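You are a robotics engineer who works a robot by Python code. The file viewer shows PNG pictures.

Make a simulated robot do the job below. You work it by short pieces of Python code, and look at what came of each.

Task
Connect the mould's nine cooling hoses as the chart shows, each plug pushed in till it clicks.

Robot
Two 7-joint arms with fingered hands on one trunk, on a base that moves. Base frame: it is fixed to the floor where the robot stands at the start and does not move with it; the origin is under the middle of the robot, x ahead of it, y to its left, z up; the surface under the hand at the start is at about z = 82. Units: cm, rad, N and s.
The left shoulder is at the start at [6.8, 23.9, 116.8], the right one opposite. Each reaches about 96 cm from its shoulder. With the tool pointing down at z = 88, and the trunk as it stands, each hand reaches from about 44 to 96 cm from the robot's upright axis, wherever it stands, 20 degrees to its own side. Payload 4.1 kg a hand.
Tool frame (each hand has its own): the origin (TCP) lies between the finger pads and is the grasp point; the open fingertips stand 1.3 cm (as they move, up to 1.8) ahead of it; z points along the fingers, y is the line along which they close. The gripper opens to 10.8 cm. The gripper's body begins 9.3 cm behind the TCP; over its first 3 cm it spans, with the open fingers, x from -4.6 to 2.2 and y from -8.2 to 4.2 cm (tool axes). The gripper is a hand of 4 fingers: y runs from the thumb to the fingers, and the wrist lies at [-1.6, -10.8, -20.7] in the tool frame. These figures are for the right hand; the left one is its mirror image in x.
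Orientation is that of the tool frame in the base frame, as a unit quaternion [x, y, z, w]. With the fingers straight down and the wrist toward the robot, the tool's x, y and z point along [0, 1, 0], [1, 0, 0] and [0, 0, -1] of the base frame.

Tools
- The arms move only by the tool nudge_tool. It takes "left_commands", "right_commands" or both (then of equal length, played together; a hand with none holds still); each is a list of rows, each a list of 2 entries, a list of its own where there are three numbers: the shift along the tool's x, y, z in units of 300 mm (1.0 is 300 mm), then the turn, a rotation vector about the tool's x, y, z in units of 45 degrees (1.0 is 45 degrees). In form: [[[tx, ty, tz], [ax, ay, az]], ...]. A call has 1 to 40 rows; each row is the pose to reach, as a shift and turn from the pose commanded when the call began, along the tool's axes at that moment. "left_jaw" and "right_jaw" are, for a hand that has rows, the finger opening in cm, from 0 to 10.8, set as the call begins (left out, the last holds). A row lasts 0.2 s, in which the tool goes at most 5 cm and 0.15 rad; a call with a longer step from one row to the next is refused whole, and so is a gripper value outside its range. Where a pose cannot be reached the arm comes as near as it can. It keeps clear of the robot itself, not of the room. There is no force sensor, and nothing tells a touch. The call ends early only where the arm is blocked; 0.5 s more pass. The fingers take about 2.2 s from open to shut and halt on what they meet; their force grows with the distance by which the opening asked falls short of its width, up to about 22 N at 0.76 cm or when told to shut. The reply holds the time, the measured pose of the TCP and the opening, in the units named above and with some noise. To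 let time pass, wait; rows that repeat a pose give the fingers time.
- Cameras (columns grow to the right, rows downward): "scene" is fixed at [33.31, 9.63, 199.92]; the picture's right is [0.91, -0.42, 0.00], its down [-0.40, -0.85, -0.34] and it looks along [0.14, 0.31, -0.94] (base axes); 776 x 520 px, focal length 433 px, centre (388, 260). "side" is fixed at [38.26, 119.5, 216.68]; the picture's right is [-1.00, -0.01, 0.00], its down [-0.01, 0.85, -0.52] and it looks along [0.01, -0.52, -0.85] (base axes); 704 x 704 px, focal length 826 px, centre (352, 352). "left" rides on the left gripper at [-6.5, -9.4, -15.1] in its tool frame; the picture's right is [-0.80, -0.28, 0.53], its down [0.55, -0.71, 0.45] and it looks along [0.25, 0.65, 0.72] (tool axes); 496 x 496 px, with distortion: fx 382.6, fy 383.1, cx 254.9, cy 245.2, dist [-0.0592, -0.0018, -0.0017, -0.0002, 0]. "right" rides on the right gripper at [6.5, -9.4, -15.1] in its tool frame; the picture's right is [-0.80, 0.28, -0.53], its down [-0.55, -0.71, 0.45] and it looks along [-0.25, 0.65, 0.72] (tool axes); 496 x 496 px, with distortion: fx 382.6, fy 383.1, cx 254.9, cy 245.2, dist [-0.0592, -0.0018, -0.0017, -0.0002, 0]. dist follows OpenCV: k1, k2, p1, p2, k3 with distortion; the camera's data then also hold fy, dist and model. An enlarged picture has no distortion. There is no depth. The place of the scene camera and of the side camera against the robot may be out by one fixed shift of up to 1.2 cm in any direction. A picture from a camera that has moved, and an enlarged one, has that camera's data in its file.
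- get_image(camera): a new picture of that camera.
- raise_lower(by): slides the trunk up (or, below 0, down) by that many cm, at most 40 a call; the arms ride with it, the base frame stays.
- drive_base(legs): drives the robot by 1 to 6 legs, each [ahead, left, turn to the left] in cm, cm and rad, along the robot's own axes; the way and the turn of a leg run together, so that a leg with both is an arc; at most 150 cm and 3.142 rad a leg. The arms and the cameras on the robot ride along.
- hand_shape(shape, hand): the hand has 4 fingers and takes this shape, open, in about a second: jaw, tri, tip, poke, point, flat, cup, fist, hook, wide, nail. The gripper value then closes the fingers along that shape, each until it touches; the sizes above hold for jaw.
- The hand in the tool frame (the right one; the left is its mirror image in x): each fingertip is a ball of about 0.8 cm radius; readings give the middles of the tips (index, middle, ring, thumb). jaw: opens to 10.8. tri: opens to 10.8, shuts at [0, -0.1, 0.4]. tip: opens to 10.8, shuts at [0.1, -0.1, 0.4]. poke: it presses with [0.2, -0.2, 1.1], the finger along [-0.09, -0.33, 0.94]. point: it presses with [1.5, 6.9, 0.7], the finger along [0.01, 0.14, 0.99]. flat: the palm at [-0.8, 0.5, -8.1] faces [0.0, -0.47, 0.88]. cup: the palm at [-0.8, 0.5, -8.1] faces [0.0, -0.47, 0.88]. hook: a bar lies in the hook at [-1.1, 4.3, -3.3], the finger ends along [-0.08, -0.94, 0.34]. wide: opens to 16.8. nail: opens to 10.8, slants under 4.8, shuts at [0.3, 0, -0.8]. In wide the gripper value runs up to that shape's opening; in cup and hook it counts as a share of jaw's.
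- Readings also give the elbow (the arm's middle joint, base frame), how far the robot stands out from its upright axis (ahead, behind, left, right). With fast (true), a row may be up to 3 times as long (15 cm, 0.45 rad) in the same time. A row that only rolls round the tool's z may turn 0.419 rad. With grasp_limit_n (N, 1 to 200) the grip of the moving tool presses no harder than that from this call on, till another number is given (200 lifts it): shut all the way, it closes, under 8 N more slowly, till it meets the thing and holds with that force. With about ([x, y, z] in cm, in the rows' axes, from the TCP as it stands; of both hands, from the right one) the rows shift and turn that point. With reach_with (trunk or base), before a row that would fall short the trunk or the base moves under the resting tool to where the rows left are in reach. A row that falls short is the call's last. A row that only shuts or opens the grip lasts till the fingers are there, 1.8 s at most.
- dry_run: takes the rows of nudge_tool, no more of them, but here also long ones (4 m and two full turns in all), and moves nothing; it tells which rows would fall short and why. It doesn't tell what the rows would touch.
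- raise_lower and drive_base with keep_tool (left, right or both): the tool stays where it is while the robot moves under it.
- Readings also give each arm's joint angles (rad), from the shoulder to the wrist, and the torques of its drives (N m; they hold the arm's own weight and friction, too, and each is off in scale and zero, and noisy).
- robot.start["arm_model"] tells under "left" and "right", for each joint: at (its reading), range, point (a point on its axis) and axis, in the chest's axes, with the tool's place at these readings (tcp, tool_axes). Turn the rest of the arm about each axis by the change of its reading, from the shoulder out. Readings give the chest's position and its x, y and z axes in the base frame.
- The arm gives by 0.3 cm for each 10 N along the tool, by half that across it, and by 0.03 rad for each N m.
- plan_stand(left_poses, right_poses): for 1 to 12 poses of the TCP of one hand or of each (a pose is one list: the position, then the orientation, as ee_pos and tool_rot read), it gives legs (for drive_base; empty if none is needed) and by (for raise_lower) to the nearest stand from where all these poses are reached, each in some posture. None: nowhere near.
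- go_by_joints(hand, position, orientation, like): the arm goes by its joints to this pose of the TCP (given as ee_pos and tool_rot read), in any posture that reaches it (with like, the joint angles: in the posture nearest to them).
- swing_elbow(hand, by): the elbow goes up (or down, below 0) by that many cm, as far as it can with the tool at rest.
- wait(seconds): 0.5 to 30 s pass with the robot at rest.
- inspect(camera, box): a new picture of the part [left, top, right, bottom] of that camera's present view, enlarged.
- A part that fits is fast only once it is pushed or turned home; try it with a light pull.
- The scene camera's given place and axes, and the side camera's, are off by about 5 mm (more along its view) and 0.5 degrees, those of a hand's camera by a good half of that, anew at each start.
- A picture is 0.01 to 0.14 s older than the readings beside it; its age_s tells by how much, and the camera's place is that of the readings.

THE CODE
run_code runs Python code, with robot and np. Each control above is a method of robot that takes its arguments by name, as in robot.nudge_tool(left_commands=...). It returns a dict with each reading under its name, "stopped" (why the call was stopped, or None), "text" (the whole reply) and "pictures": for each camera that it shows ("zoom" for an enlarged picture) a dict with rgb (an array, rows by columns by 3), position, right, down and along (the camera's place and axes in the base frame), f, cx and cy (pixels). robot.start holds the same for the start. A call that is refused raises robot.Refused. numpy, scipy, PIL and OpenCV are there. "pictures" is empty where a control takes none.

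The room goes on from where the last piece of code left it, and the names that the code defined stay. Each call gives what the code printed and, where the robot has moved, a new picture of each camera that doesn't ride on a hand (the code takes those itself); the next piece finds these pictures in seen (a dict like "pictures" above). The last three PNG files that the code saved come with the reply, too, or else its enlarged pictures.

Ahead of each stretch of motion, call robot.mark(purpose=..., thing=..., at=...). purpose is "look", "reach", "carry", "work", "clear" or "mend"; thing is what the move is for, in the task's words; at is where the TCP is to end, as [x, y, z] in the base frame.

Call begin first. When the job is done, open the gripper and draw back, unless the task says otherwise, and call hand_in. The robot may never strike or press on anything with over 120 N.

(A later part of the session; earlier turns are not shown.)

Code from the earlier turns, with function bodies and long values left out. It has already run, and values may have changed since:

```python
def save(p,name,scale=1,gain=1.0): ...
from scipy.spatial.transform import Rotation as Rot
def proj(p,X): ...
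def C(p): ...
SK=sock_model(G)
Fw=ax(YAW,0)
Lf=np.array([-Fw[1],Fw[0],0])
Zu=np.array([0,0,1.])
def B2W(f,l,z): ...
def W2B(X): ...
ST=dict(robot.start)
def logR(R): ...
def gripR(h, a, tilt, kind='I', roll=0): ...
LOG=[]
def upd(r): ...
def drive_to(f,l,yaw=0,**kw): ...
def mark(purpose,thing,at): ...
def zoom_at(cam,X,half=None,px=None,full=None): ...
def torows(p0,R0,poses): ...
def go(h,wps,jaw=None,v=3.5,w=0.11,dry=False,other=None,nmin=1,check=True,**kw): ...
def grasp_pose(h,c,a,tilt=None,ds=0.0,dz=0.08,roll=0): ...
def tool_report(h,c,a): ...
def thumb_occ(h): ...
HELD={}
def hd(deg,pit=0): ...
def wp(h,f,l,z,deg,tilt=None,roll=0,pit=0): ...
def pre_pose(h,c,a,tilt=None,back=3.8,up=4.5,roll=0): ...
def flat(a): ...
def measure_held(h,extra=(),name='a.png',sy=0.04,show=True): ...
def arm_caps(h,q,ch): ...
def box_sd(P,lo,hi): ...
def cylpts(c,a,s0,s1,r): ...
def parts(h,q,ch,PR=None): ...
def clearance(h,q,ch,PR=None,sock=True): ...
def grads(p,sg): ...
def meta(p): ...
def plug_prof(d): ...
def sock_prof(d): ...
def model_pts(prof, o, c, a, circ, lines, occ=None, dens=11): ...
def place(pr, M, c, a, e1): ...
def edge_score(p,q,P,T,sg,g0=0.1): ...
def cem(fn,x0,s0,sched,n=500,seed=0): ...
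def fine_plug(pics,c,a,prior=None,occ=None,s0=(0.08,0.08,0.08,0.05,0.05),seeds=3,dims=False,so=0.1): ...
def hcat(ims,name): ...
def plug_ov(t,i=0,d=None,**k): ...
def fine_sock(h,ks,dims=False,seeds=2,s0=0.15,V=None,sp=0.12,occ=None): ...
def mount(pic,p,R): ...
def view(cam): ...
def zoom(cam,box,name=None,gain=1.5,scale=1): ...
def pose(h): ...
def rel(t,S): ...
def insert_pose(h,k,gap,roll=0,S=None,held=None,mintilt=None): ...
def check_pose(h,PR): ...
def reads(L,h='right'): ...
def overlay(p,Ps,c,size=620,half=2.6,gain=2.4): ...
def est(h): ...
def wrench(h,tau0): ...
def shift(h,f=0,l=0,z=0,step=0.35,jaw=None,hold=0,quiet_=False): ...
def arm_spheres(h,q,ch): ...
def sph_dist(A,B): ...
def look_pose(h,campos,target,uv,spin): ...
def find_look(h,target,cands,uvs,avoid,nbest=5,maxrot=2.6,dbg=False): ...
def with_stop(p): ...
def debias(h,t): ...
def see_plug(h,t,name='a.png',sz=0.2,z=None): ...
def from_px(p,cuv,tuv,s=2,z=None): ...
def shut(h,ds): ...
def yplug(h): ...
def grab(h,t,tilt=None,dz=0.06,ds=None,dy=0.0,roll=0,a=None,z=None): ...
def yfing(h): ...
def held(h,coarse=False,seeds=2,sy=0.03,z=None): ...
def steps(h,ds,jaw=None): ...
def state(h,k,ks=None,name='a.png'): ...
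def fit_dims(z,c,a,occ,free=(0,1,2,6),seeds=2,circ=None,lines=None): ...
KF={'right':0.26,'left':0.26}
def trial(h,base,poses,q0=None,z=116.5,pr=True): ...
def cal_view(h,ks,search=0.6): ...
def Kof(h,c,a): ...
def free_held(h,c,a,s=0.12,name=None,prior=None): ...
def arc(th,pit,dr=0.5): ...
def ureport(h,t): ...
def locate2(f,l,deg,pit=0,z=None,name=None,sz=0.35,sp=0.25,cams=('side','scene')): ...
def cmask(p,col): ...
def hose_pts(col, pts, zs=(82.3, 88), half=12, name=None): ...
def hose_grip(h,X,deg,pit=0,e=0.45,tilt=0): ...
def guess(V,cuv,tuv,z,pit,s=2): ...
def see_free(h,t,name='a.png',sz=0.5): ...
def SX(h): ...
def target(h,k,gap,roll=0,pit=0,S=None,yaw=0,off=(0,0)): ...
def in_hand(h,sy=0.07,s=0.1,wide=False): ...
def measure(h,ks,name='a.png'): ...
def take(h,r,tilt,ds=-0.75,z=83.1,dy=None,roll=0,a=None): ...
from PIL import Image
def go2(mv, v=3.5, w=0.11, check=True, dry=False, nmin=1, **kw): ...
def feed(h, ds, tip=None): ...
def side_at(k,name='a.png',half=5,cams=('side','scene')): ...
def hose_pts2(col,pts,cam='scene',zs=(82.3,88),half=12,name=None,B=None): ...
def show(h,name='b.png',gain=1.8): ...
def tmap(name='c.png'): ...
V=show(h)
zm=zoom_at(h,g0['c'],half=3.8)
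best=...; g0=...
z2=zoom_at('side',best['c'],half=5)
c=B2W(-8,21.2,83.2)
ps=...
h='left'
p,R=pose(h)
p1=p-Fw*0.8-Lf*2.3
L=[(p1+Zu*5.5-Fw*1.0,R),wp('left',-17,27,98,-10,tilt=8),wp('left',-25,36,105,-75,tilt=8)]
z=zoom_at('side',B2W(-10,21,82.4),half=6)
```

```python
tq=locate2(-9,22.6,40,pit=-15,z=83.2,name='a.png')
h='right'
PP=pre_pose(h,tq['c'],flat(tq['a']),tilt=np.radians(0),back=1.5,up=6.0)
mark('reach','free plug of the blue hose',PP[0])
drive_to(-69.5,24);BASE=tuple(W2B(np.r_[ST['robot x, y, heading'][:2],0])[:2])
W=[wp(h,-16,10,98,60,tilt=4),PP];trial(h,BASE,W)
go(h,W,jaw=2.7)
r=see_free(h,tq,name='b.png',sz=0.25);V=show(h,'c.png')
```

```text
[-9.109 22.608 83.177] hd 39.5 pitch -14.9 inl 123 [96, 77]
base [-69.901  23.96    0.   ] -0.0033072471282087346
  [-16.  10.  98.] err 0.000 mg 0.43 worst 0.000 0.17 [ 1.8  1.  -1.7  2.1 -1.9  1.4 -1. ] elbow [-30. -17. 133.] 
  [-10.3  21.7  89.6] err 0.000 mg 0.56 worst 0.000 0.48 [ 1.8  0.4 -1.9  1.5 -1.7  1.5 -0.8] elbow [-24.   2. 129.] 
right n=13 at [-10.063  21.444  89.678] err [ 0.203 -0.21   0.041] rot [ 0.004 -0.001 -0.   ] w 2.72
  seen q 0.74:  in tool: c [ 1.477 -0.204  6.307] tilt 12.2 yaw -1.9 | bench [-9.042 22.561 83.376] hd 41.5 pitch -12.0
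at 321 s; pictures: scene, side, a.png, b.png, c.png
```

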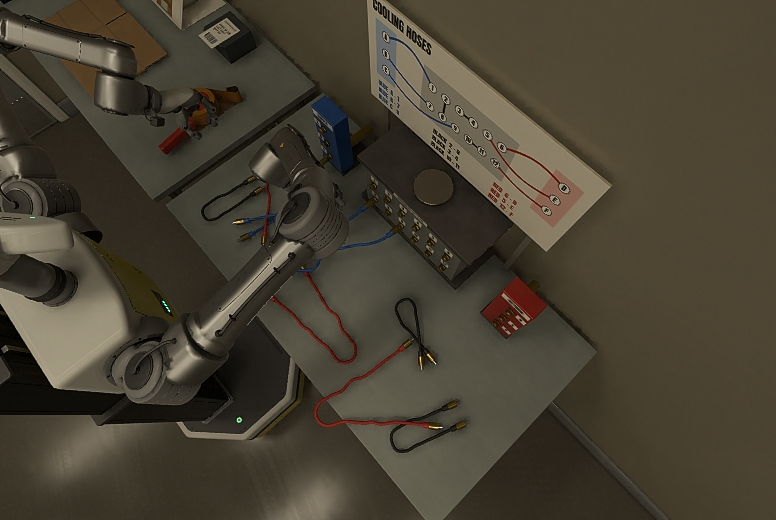

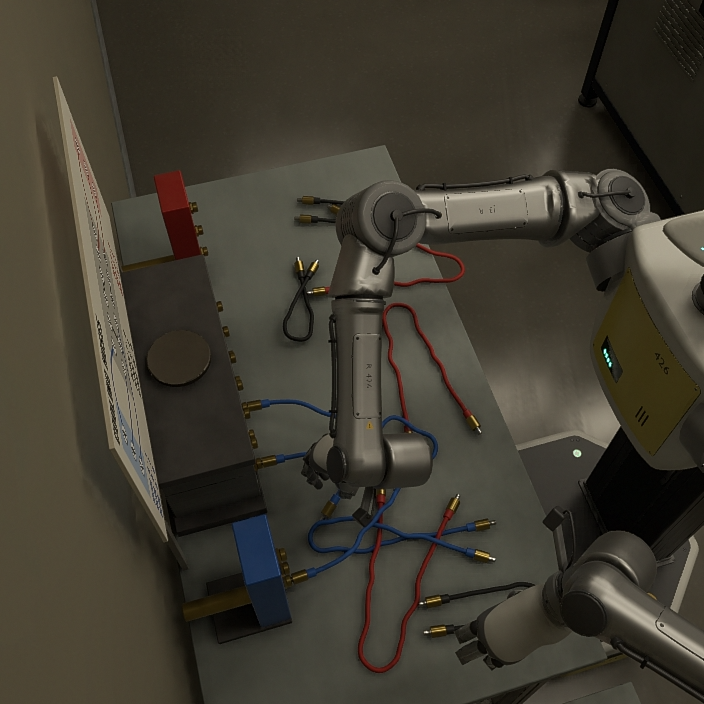

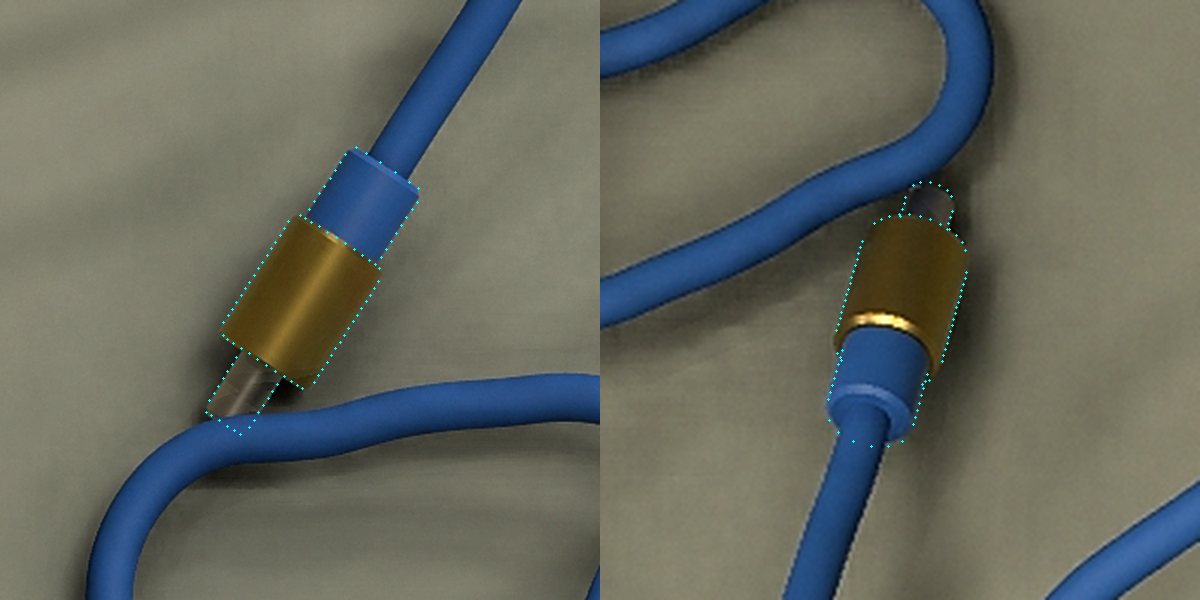

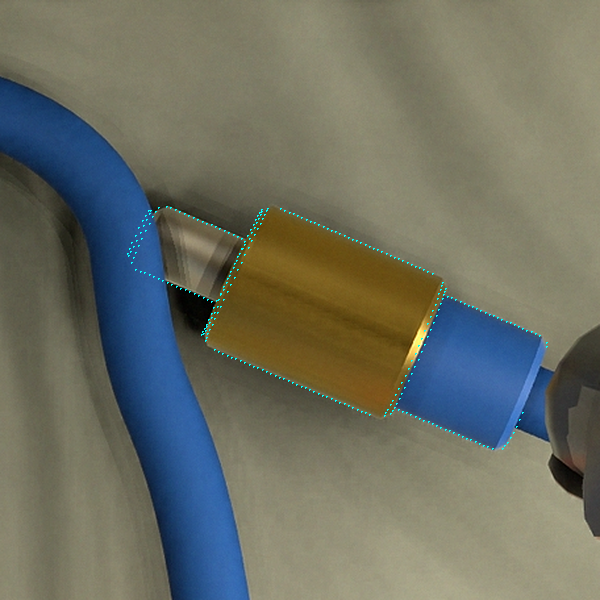

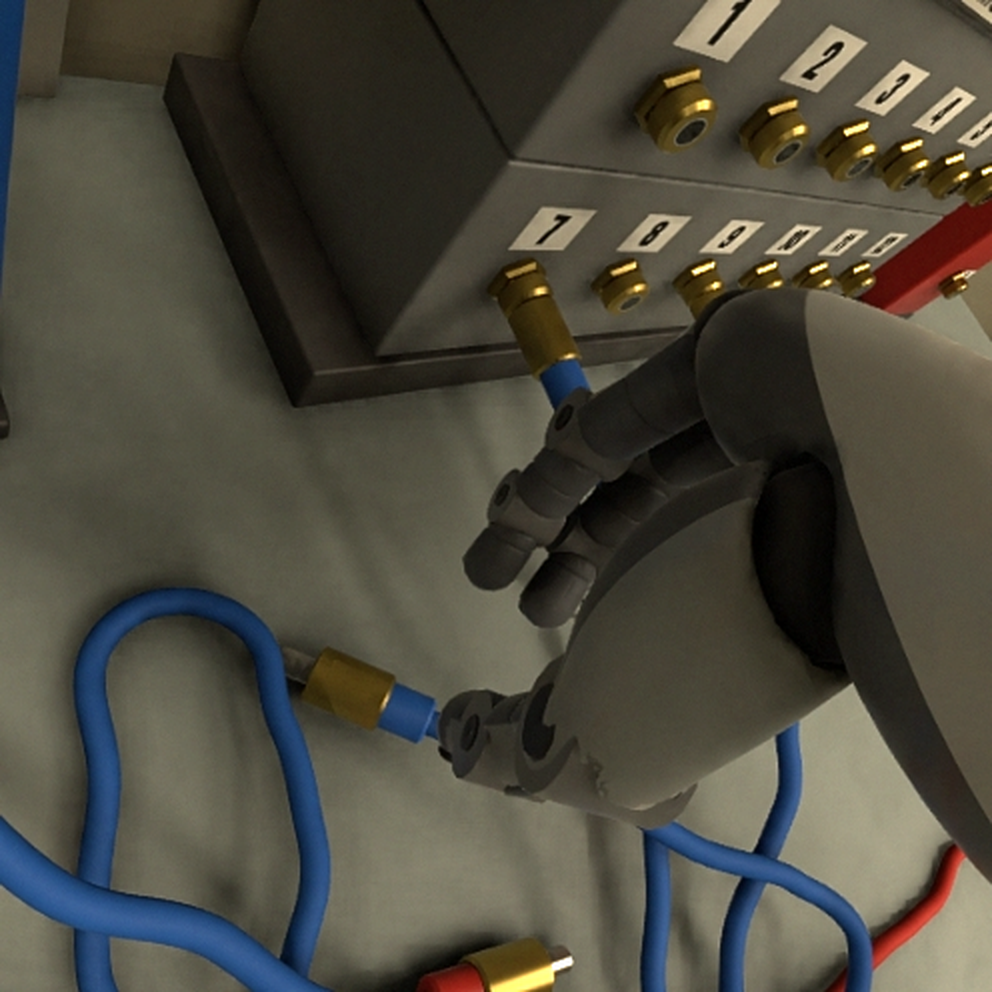

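```python
def down_to(h,r,lean,z0=0.1,ds=-0.75,roll=0,zmin=83.1,a=None,back=0.3,up=2.0):
    a=flat(r['a']) if a is None else a;R=gripR(h,a,np.radians(lean),roll=np.radians(roll))
    g=r['c']+r['a']*ds-R@np.array([0,{'left':-0.1,'right':0.05}[h],z0]);g[2]=max(g[2],zmin)
    tau0=np.array(ST[h+'_joint torques'])
    go(h,[(g-a*back+Zu*up,R),(g+Zu*0.5,R),(g,R)],v=2.0,check=False);print('  force',wrench(h,tau0).round(1))
    return between(h,r)
def between(h,r,name='a.png'):
    f1=free_held0(h,r['c'],r['a']);ct,at=f1['H'];ft=np.array(ST[h+'_fingertips'])[[0,1,3]]
    f1['ax']=lambda x:ct+at*(x-ct[0])/at[0]
    print('  axis at the thumb (y,z)',f1['ax'](0)[1:],'s',(-ct[0]/at[0]).round(2),'tips below the axis (index, middle, thumb)',np.array([t[2]-f1['ax'](t[0])[2] for t in ft]),'tips y',ft[:,1])
    hcat([f1['ov']],name);return f1
def free_held0(h,c,a,s=0.15):
    zz=zoom_at(h,c+a*0.2,half=3.0)
    f1=fine_plug([zz],c,a,occ=thumb_occ(h),seeds=3,s0=(s,s,s,.04,.04))
    if f1['q']<0.68:
        f2=fine_plug([zz],c,a,occ=thumb_occ(h),seeds=4,s0=(2.2*s,2.2*s,2.2*s,.08,.08))
        if f2['q']>f1['q']: f1=f2
    print('  free q %.2f w %.2f'%(f1['q'],ST[h+'_gripper_width']),end='');f1['H']=tool_report(h,f1['c'],f1['a']);f1['ov']=plug_ov(f1,size=500,half=3)
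    return f1
def shut2(h,f1,d=(0,0,0),lim=None):
    tau0=np.array(ST[h+'_joint torques']);kw={} if lim is None else dict(grasp_limit_n=lim)
    row=[[float(x)/30 for x in d],[0,0,0]]
    if np.linalg.norm(d)>0: upd(robot.nudge_tool(**{h+'_commands':[row]}))
    upd(robot.nudge_tool(**{h+'_commands':[[[0,0,0],[0,0,0]]]*3,h+'_jaw':0},**kw))
    print('  shut: force',wrench(h,tau0).round(1),ST[h+'_fingertips'])
    ct,at=f1['H'];ct=ct-np.array(d);HELD[h]=(ct,at);y0,x0=yfing(h);ct=ct.copy();ct[1]=y0+KF[h];HELD[h]=(ct,at)
    t=in_hand(h,s=0.15);ct,at=t['H'];ft=np.array(ST[h+'_fingertips'])[[0,1,3]]
    print('  tips below the axis',np.array([p[2]-(ct+at*(p[0]-ct[0])/at[0])[2] for p in ft]));hcat([f1['ov'],t['ov']],'a.png');return t
r['c']=B2W(-9.05,22.58,83.22);r['a']=hd(41,-14)
mark('reach','free plug of the blue hose',r['c'])
f1=down_to(h,r,-4,z0=0.12)
```

```text
right n=6 at [-9.827 22.239 83.48 ] err [-0.201  0.094 -0.042] rot [-0.004 -0.004 -0.001] w 2.72
  force [-0.3  0.1  1.5]
  free q 0.72 w 2.72  in tool: c [0.668 0.117 0.395] tilt 14.6 yaw 2.6 | bench [-9.267 22.567 83.039] hd 38.1 pitch -18.7
  axis at the thumb (y,z) [0.086 0.221] s -0.69 tips below the axis (index, middle, thumb) [-0.026  0.435  0.095] tips y [ 2.02  2.11 -2.13]
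at 322 s; pictures: scene, side, a.png
```

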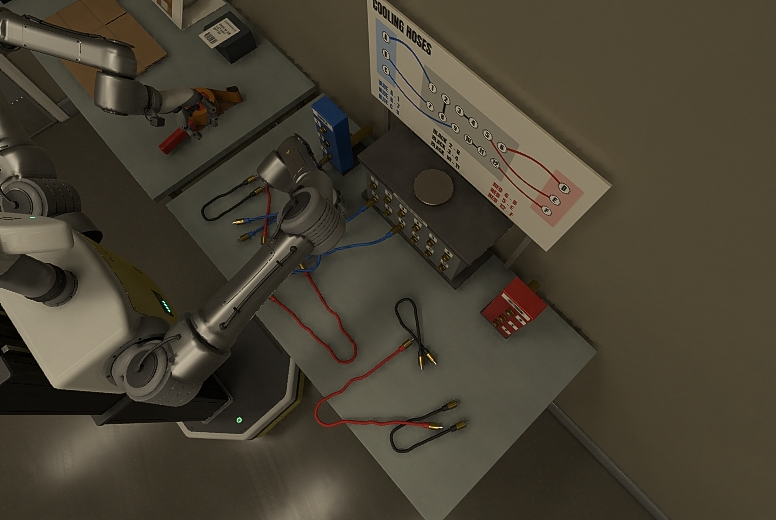

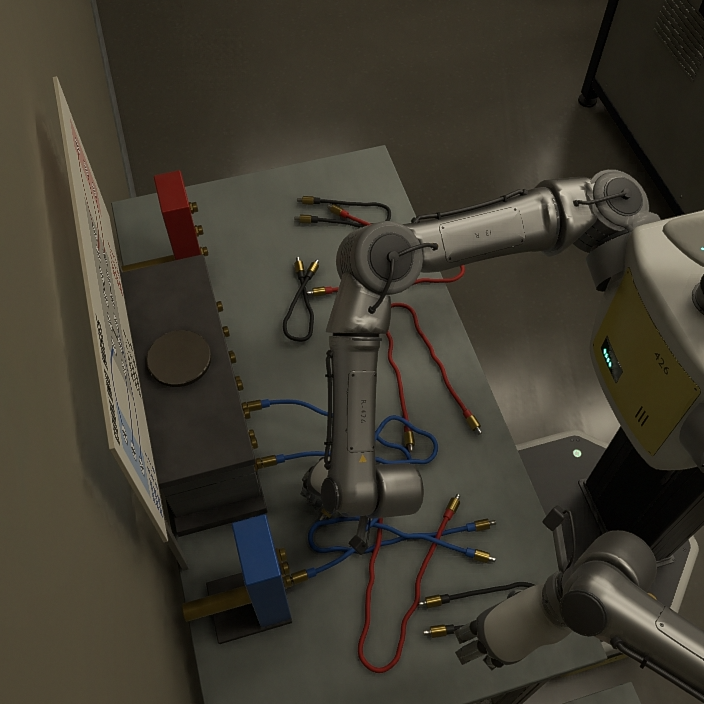

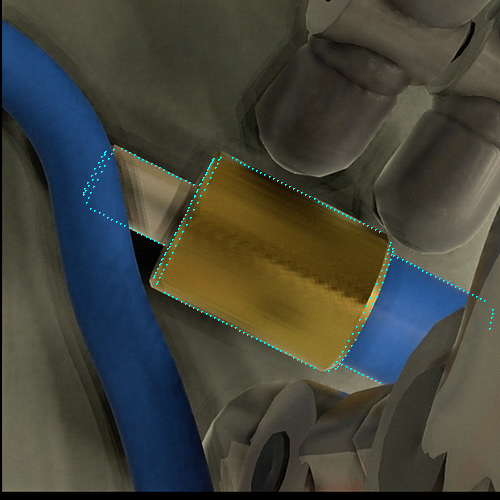

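```python
t=shut2(h,f1)
```

```text
shut: force [ 0.  -0.2 -0.4] [[1.07, 1.54, 0.45], [-0.95, 1.26, 0.36], [-2.61, -0.77, -6.45], [0.04, -1.19, 0.26]]
  t 323.6 held q 0.76 K 0.24 w 1.20  in tool: c [0.736 0.293 0.17 ] tilt 13.2 yaw 1.9 | bench [-9.082 22.493 83.293] hd 38.8 pitch -17.1
  tips below the axis [0.202 0.584 0.253]
at 324 s; pictures: scene, side, a.png
```

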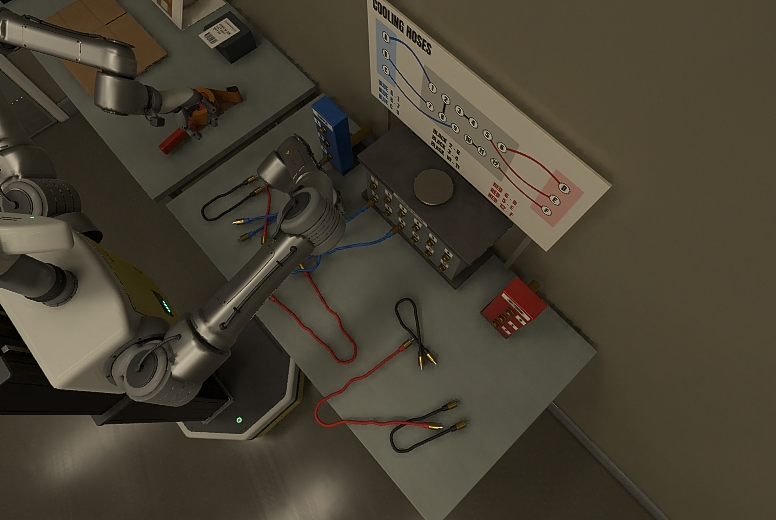

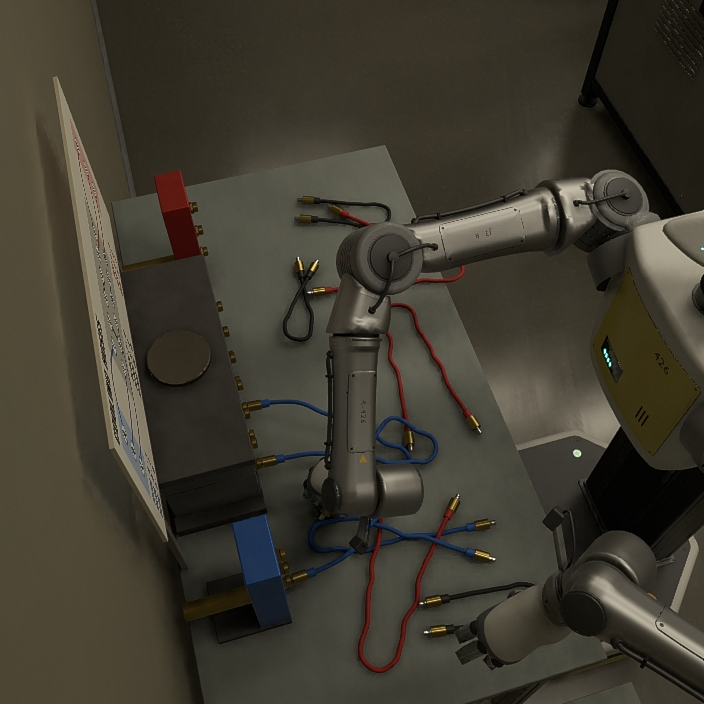

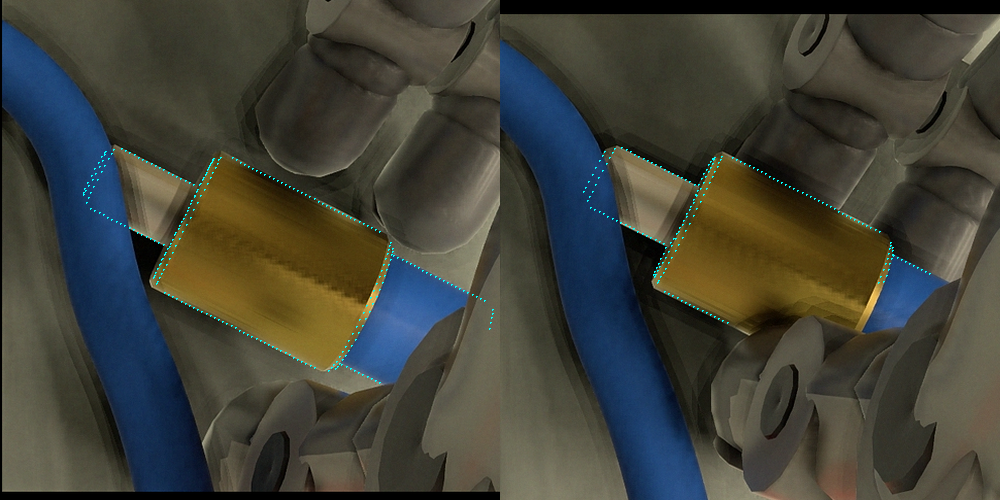

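```python
p,R=pose(h);P=target(h,'B',1.8,0,2)
W=[(p-hd(40)*1.3+Zu*1.5,R),wp(h,-11,24,90,30,tilt=13,pit=-3),wp(h,-8.5,32,94.5,8,tilt=13,pit=4),P]
trial(h,BASE,W)
mark('carry','blue hose plug to socket B',P[0])
go(h,W,v=3.5,w=0.11)
m=measure(h,['B','A'])
```

```text
[-10.8  21.4  85. ] err 0.000 mg 0.57 worst 0.000 0.57 [ 1.8  0.4 -1.9  1.4 -1.7  1.4 -0.9] elbow [-23.   4. 126.] 
  [-11.  24.  90.] err 0.000 mg 0.57 worst 0.000 0.57 [ 1.9  0.4 -1.9  1.5 -1.7  1.4 -0.5] elbow [-24.   4. 130.] 
  [-8.5 32.  94.5] err 0.000 mg 0.42 worst 0.000 0.42 [ 2.   0.1 -1.9  1.1 -1.5  1.6 -0.3] elbow [-27.  14. 129.] 
  [-5.  34.3 94.4] err 0.000 mg 0.33 worst 0.000 0.33 [ 1.9 -0.  -1.9  0.8 -1.4  1.7 -0.5] elbow [-27.  18. 125.] hand:sB 3.7
right n=11 at [-5.037 34.298 94.294] err [-0.078 -0.004 -0.06 ] rot [-0.003  0.004 -0.002] w 1.22
  sock ['B', 'A'] d(f,l,z) [-0.229 -0.126  0.002]  q 0.82
  t 326.3 held q 0.77 K 0.26 w 1.22  in tool: c [0.816 0.225 0.005] tilt 15.1 yaw -1.1 | bench [-4.24  34.099 94.499] hd 2.9 pitch -0.2
  pin tip from the mouth: f -1.62 l 0.31 z 0.02 | yaw 2.9 pitch -0.2
at 326 s; pictures: scene, side, a.png
```

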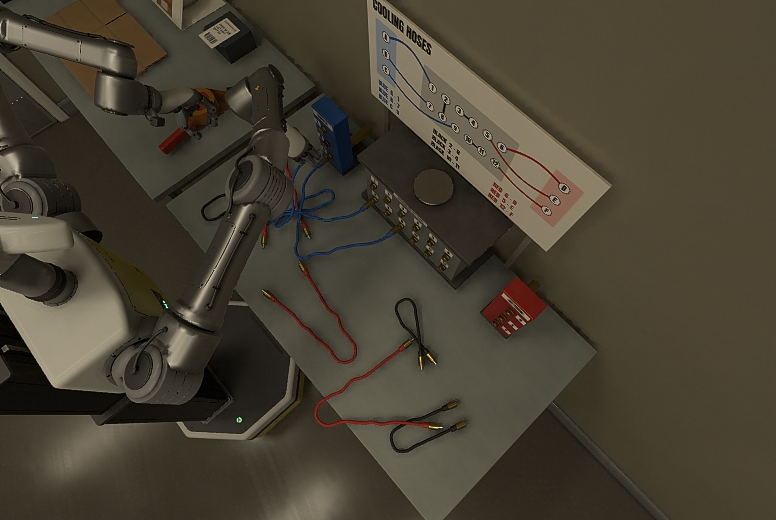

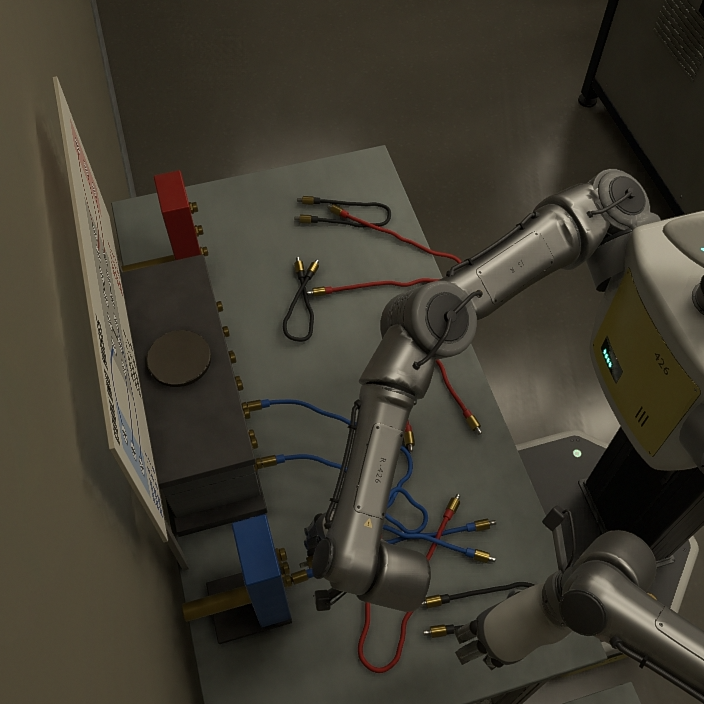

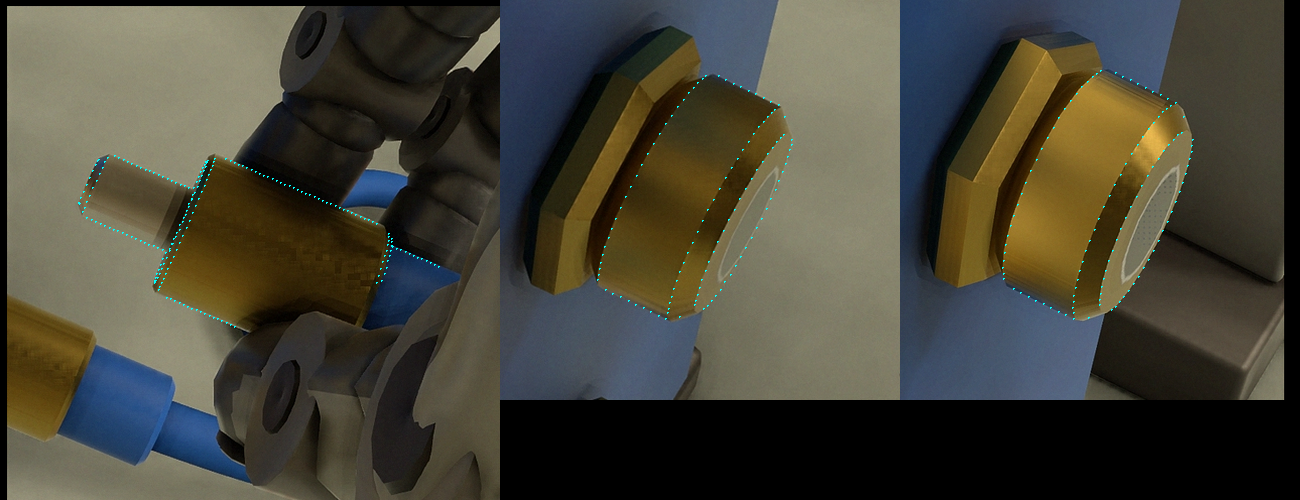

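```python
P=target(h,'B',0.3,0,0,S=m['S'],yaw=1,off=(0,-0.05))
go(h,[P],v=3.0,check=False)
m=measure(h,['B','A'])
```

```text
right n=1 at [-3.455 34.088 94.269] err [ 0.259 -0.005  0.058] rot [ 0.002 -0.002  0.001] w 1.16
  sock ['B', 'A'] d(f,l,z) [-0.033 -0.009  0.042]  q 0.80
  t 327.2 held q 0.80 K 0.27 w 1.16  in tool: c [ 0.824  0.244 -0.006] tilt 15.6 yaw -2.0 | bench [-2.661 33.843 94.491] hd 1.9 pitch -0.4
  pin tip from the mouth: f -0.23 l -0.10 z -0.03 | yaw 1.9 pitch -0.4
at 327 s; pictures: scene, side, a.png
```

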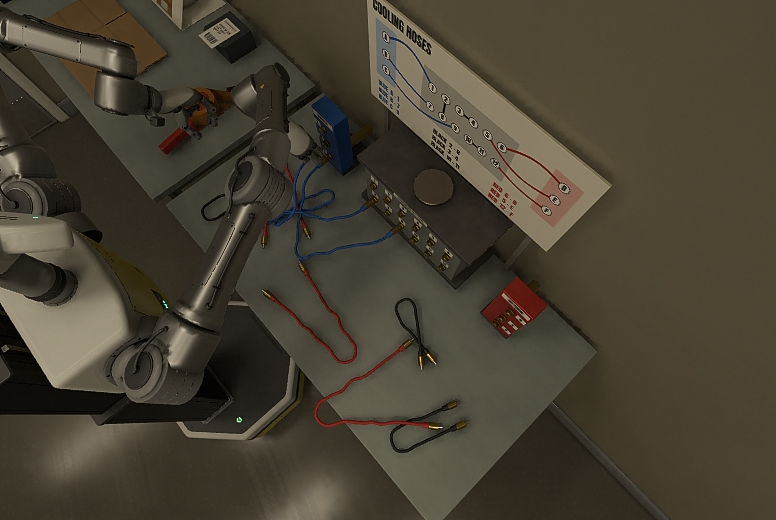

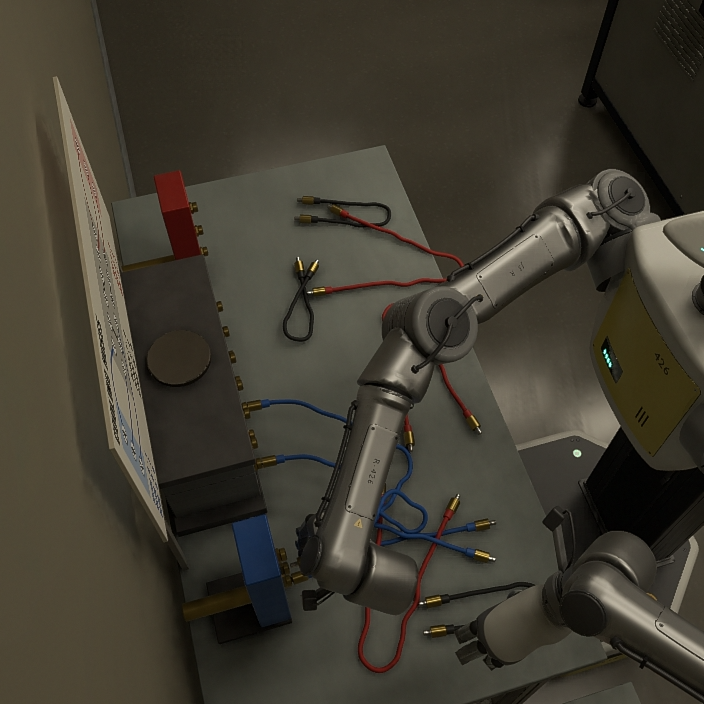

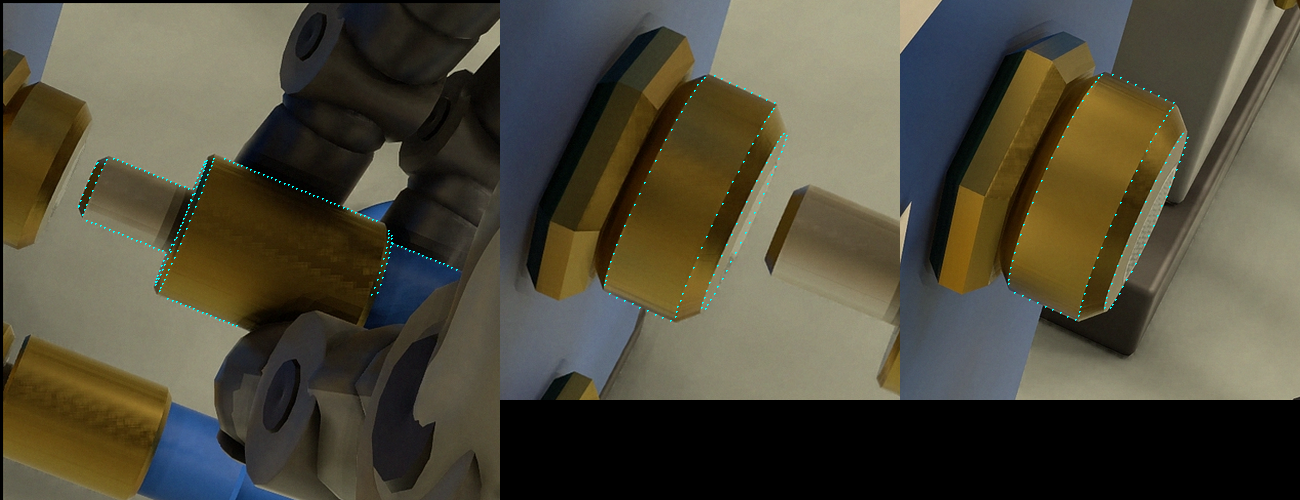

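```python
mark('work','push blue plug into socket B',pose(h)[0]+Fw*1.4)
tau_a=np.array(ST[h+'_joint torques'])
feed(h,[(0.15,0.09,0.03),(0.5,0.09,0.03),(0.9,0.09,0.03)])
m=measure(h,['B','A'])
```

```text
feed: asked [0.9  0.09 0.03] went [ 0.663  0.134 -0.036] force change [ 4.8  0.8 -0.6] w 1.16
  sock ['B', 'A'] d(f,l,z) [-0.118 -0.131 -0.055]  q 0.79
  t 328.3 held q 0.73 K 0.26 w 1.16  in tool: c [ 0.83   0.208 -0.267] tilt 18.1 yaw -2.2 | bench [-2.101 33.913 94.702] hd 2.1 pitch -2.9
  pin tip from the mouth: f 0.41 l 0.10 z 0.17 | yaw 2.1 pitch -2.9
at 328 s; pictures: scene, side, a.png
```

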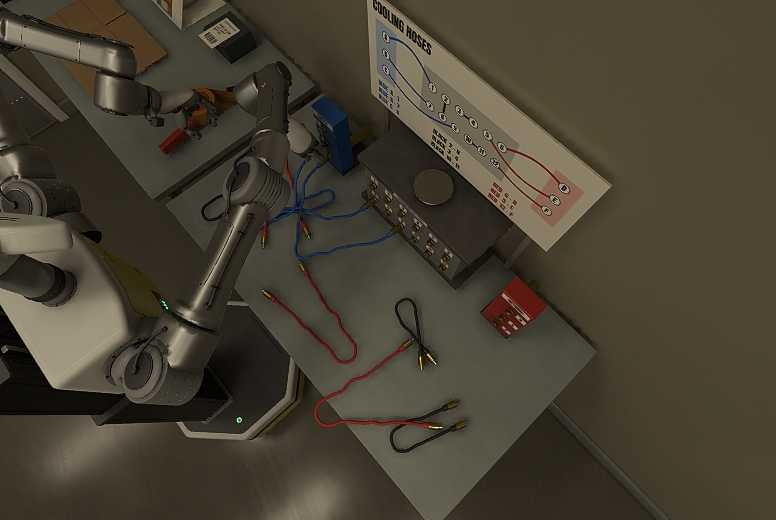

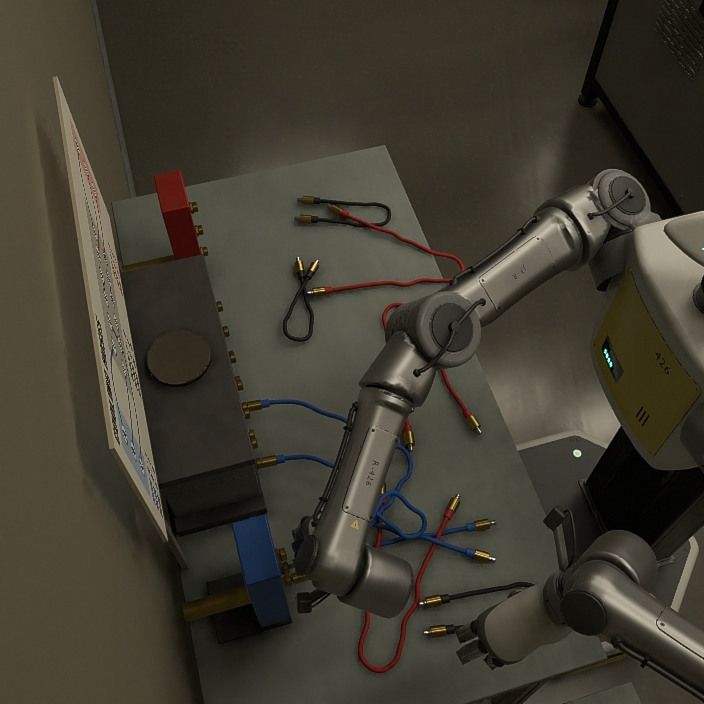

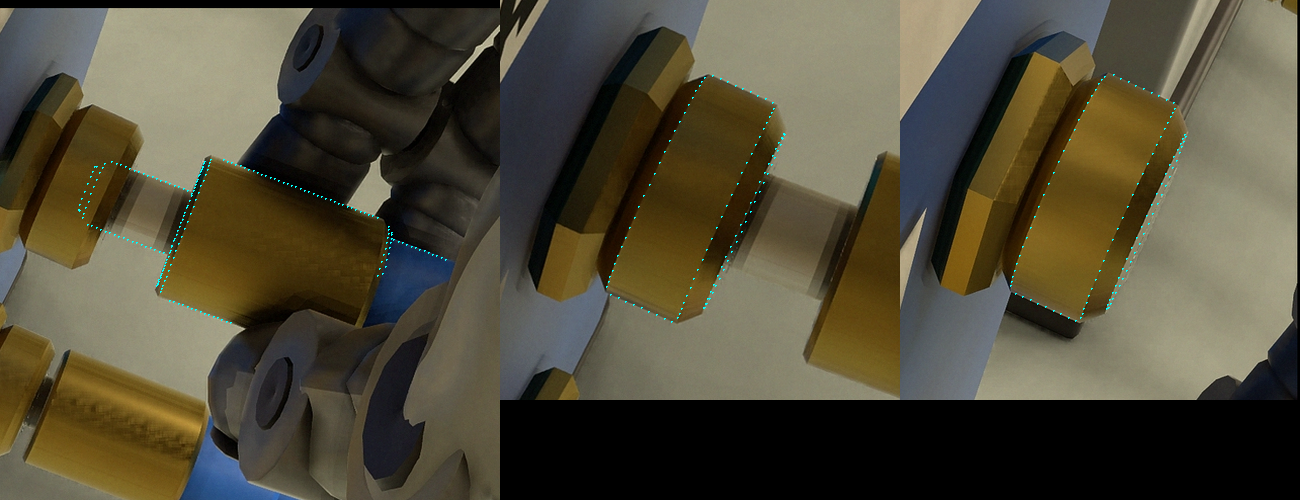

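```python
feed(h,[(0.4,0,-0.05),(0.8,0,-0.1),(1.2,0,-0.1),(1.5,0,-0.1)])
print(wrench(h,tau_a).round(1),ST[h+'_fingertips'])
m=measure(h,['B','A'])
def gap_view(h,ks,name='b.png',half=2.6):
    ims=[]
    for k in ks:
        z=zoom_at(h,SK[k]-Fw*0.6,half=half);q=C(z);uv=proj(q,SK[k]-Fw*0.6);px=half*q['f']/((SK[k]-q['position'])@q['along'])
        ims.append(Image.fromarray(np.clip(z['rgb']*2.2,0,255).astype(np.uint8)).crop((int(uv[0]-px),int(uv[1]-px),int(uv[0]+px),int(uv[1]+px))).resize((650,650),Image.LANCZOS))
    hcat(ims,name)
gap_view(h,['B','C'])
```

```text
feed: asked [ 1.5  0.  -0.1] went [ 1.345  0.234 -0.697] force change [10.4 -1.9 20.3] w 0.86
[15.2 -1.3 19.7] [[0.78, 1.13, 0.32], [-1.0, 0.47, 0.08], [-2.9, -0.41, -7.13], [0.21, -0.64, 0.07]]
  sock ['B', 'A'] d(f,l,z) [-0.013 -0.086  0.001]  q 0.87
  t 329.7 held q 0.52 K 0.24 w 0.86  in tool: c [ 0.741  0.071 -1.779] tilt 17.5 yaw 1.2 | bench [-1.173 34.327 95.413] hd -1.1 pitch -2.9
  pin tip from the mouth: f 1.23 l 0.33 z 0.82 | yaw -1.1 pitch -2.9
at 330 s; pictures: scene, side, a.png, b.png
```

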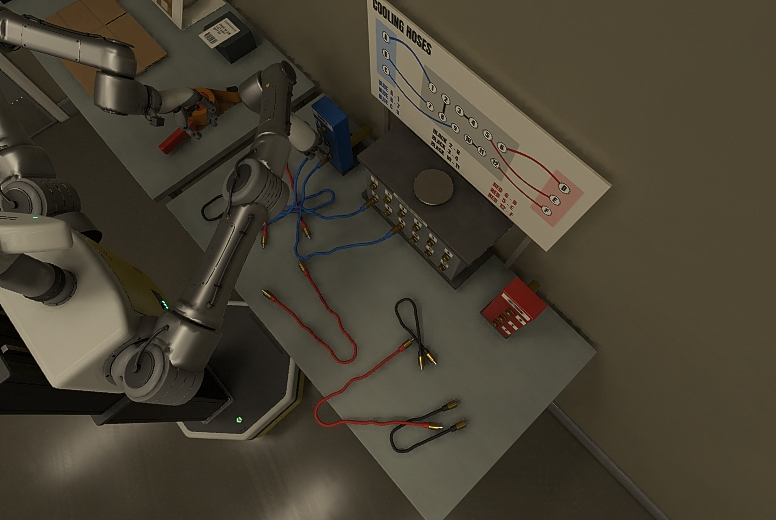

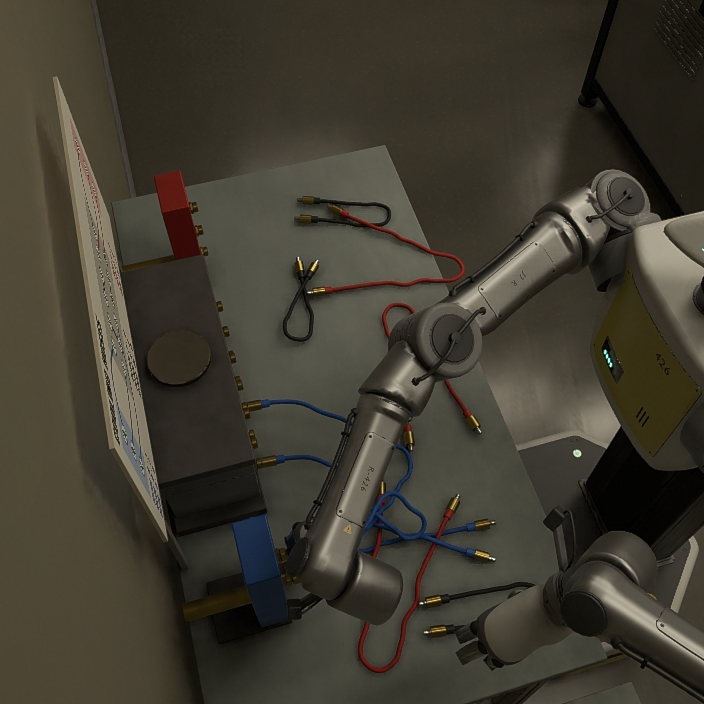

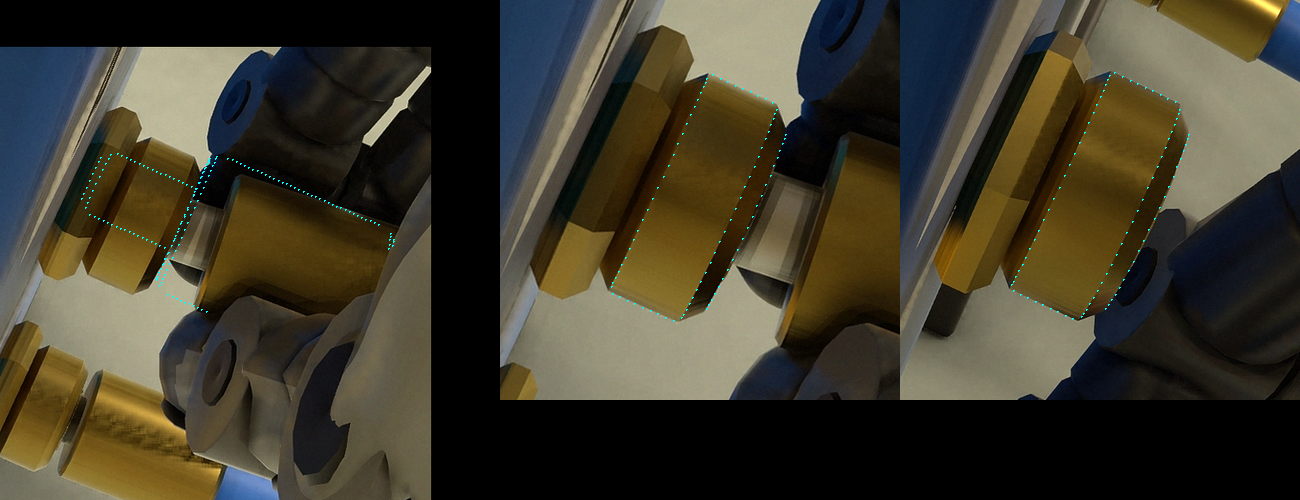

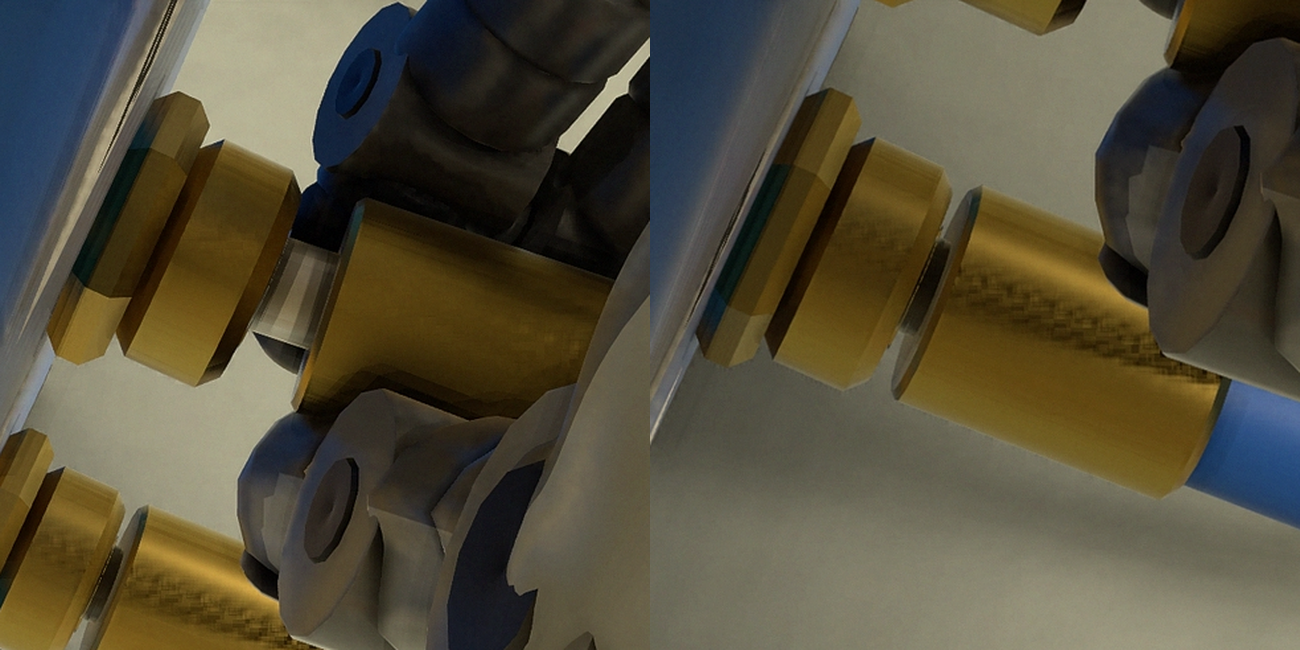

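```python
Lg=[L for L in LOG if abs(L['time_s']-327.2)<0.3][-1]
Rc=Rot.from_quat(Lg['right_tool_rot']).as_matrix();pc=B2W(-1.055,34.18,94.2)
Rt=gripR(h,Fw,np.radians(10));pt=B2W(-2.7,34.2,94.8);rv=logR(Rt@Rc.T);print(rv)
ps=[(pc-Fw*0.3,Rc),(pc-Fw*0.5+Zu*0.1,Rc),((pc+pt)/2-Fw*0.2,Rot.from_rotvec(rv/2).as_matrix()@Rc),(pt,Rt)]
mark('mend','grip the blue plug anew in socket B',pt)
upd(robot.nudge_tool(right_commands=torows(pc,Rc,ps),right_jaw=2.6))
print(W2B(pose(h)[0]))
f1=between(h,dict(c=B2W(-1.7,34.0,94.5),a=Fw));gap_view(h,['B','C']);side_at('7','c.png',half=4,cams=('side',))
```

```text
[-0.028  0.087  0.001]
[-2.593 34.268 94.814]
  free q 0.73 w 2.89  in tool: c [0.723 0.538 0.665] tilt 6.7 yaw -4.9 | bench [-1.767 33.732 94.282] hd 5.1 pitch 3.0
  axis at the thumb (y,z) [0.601 0.58 ] s -0.73 tips below the axis (index, middle, thumb) [-0.18  -0.048 -0.25 ] tips y [ 2.31  2.2  -2.24]
at 331 s; pictures: scene, side, a.png, b.png, c.png
```

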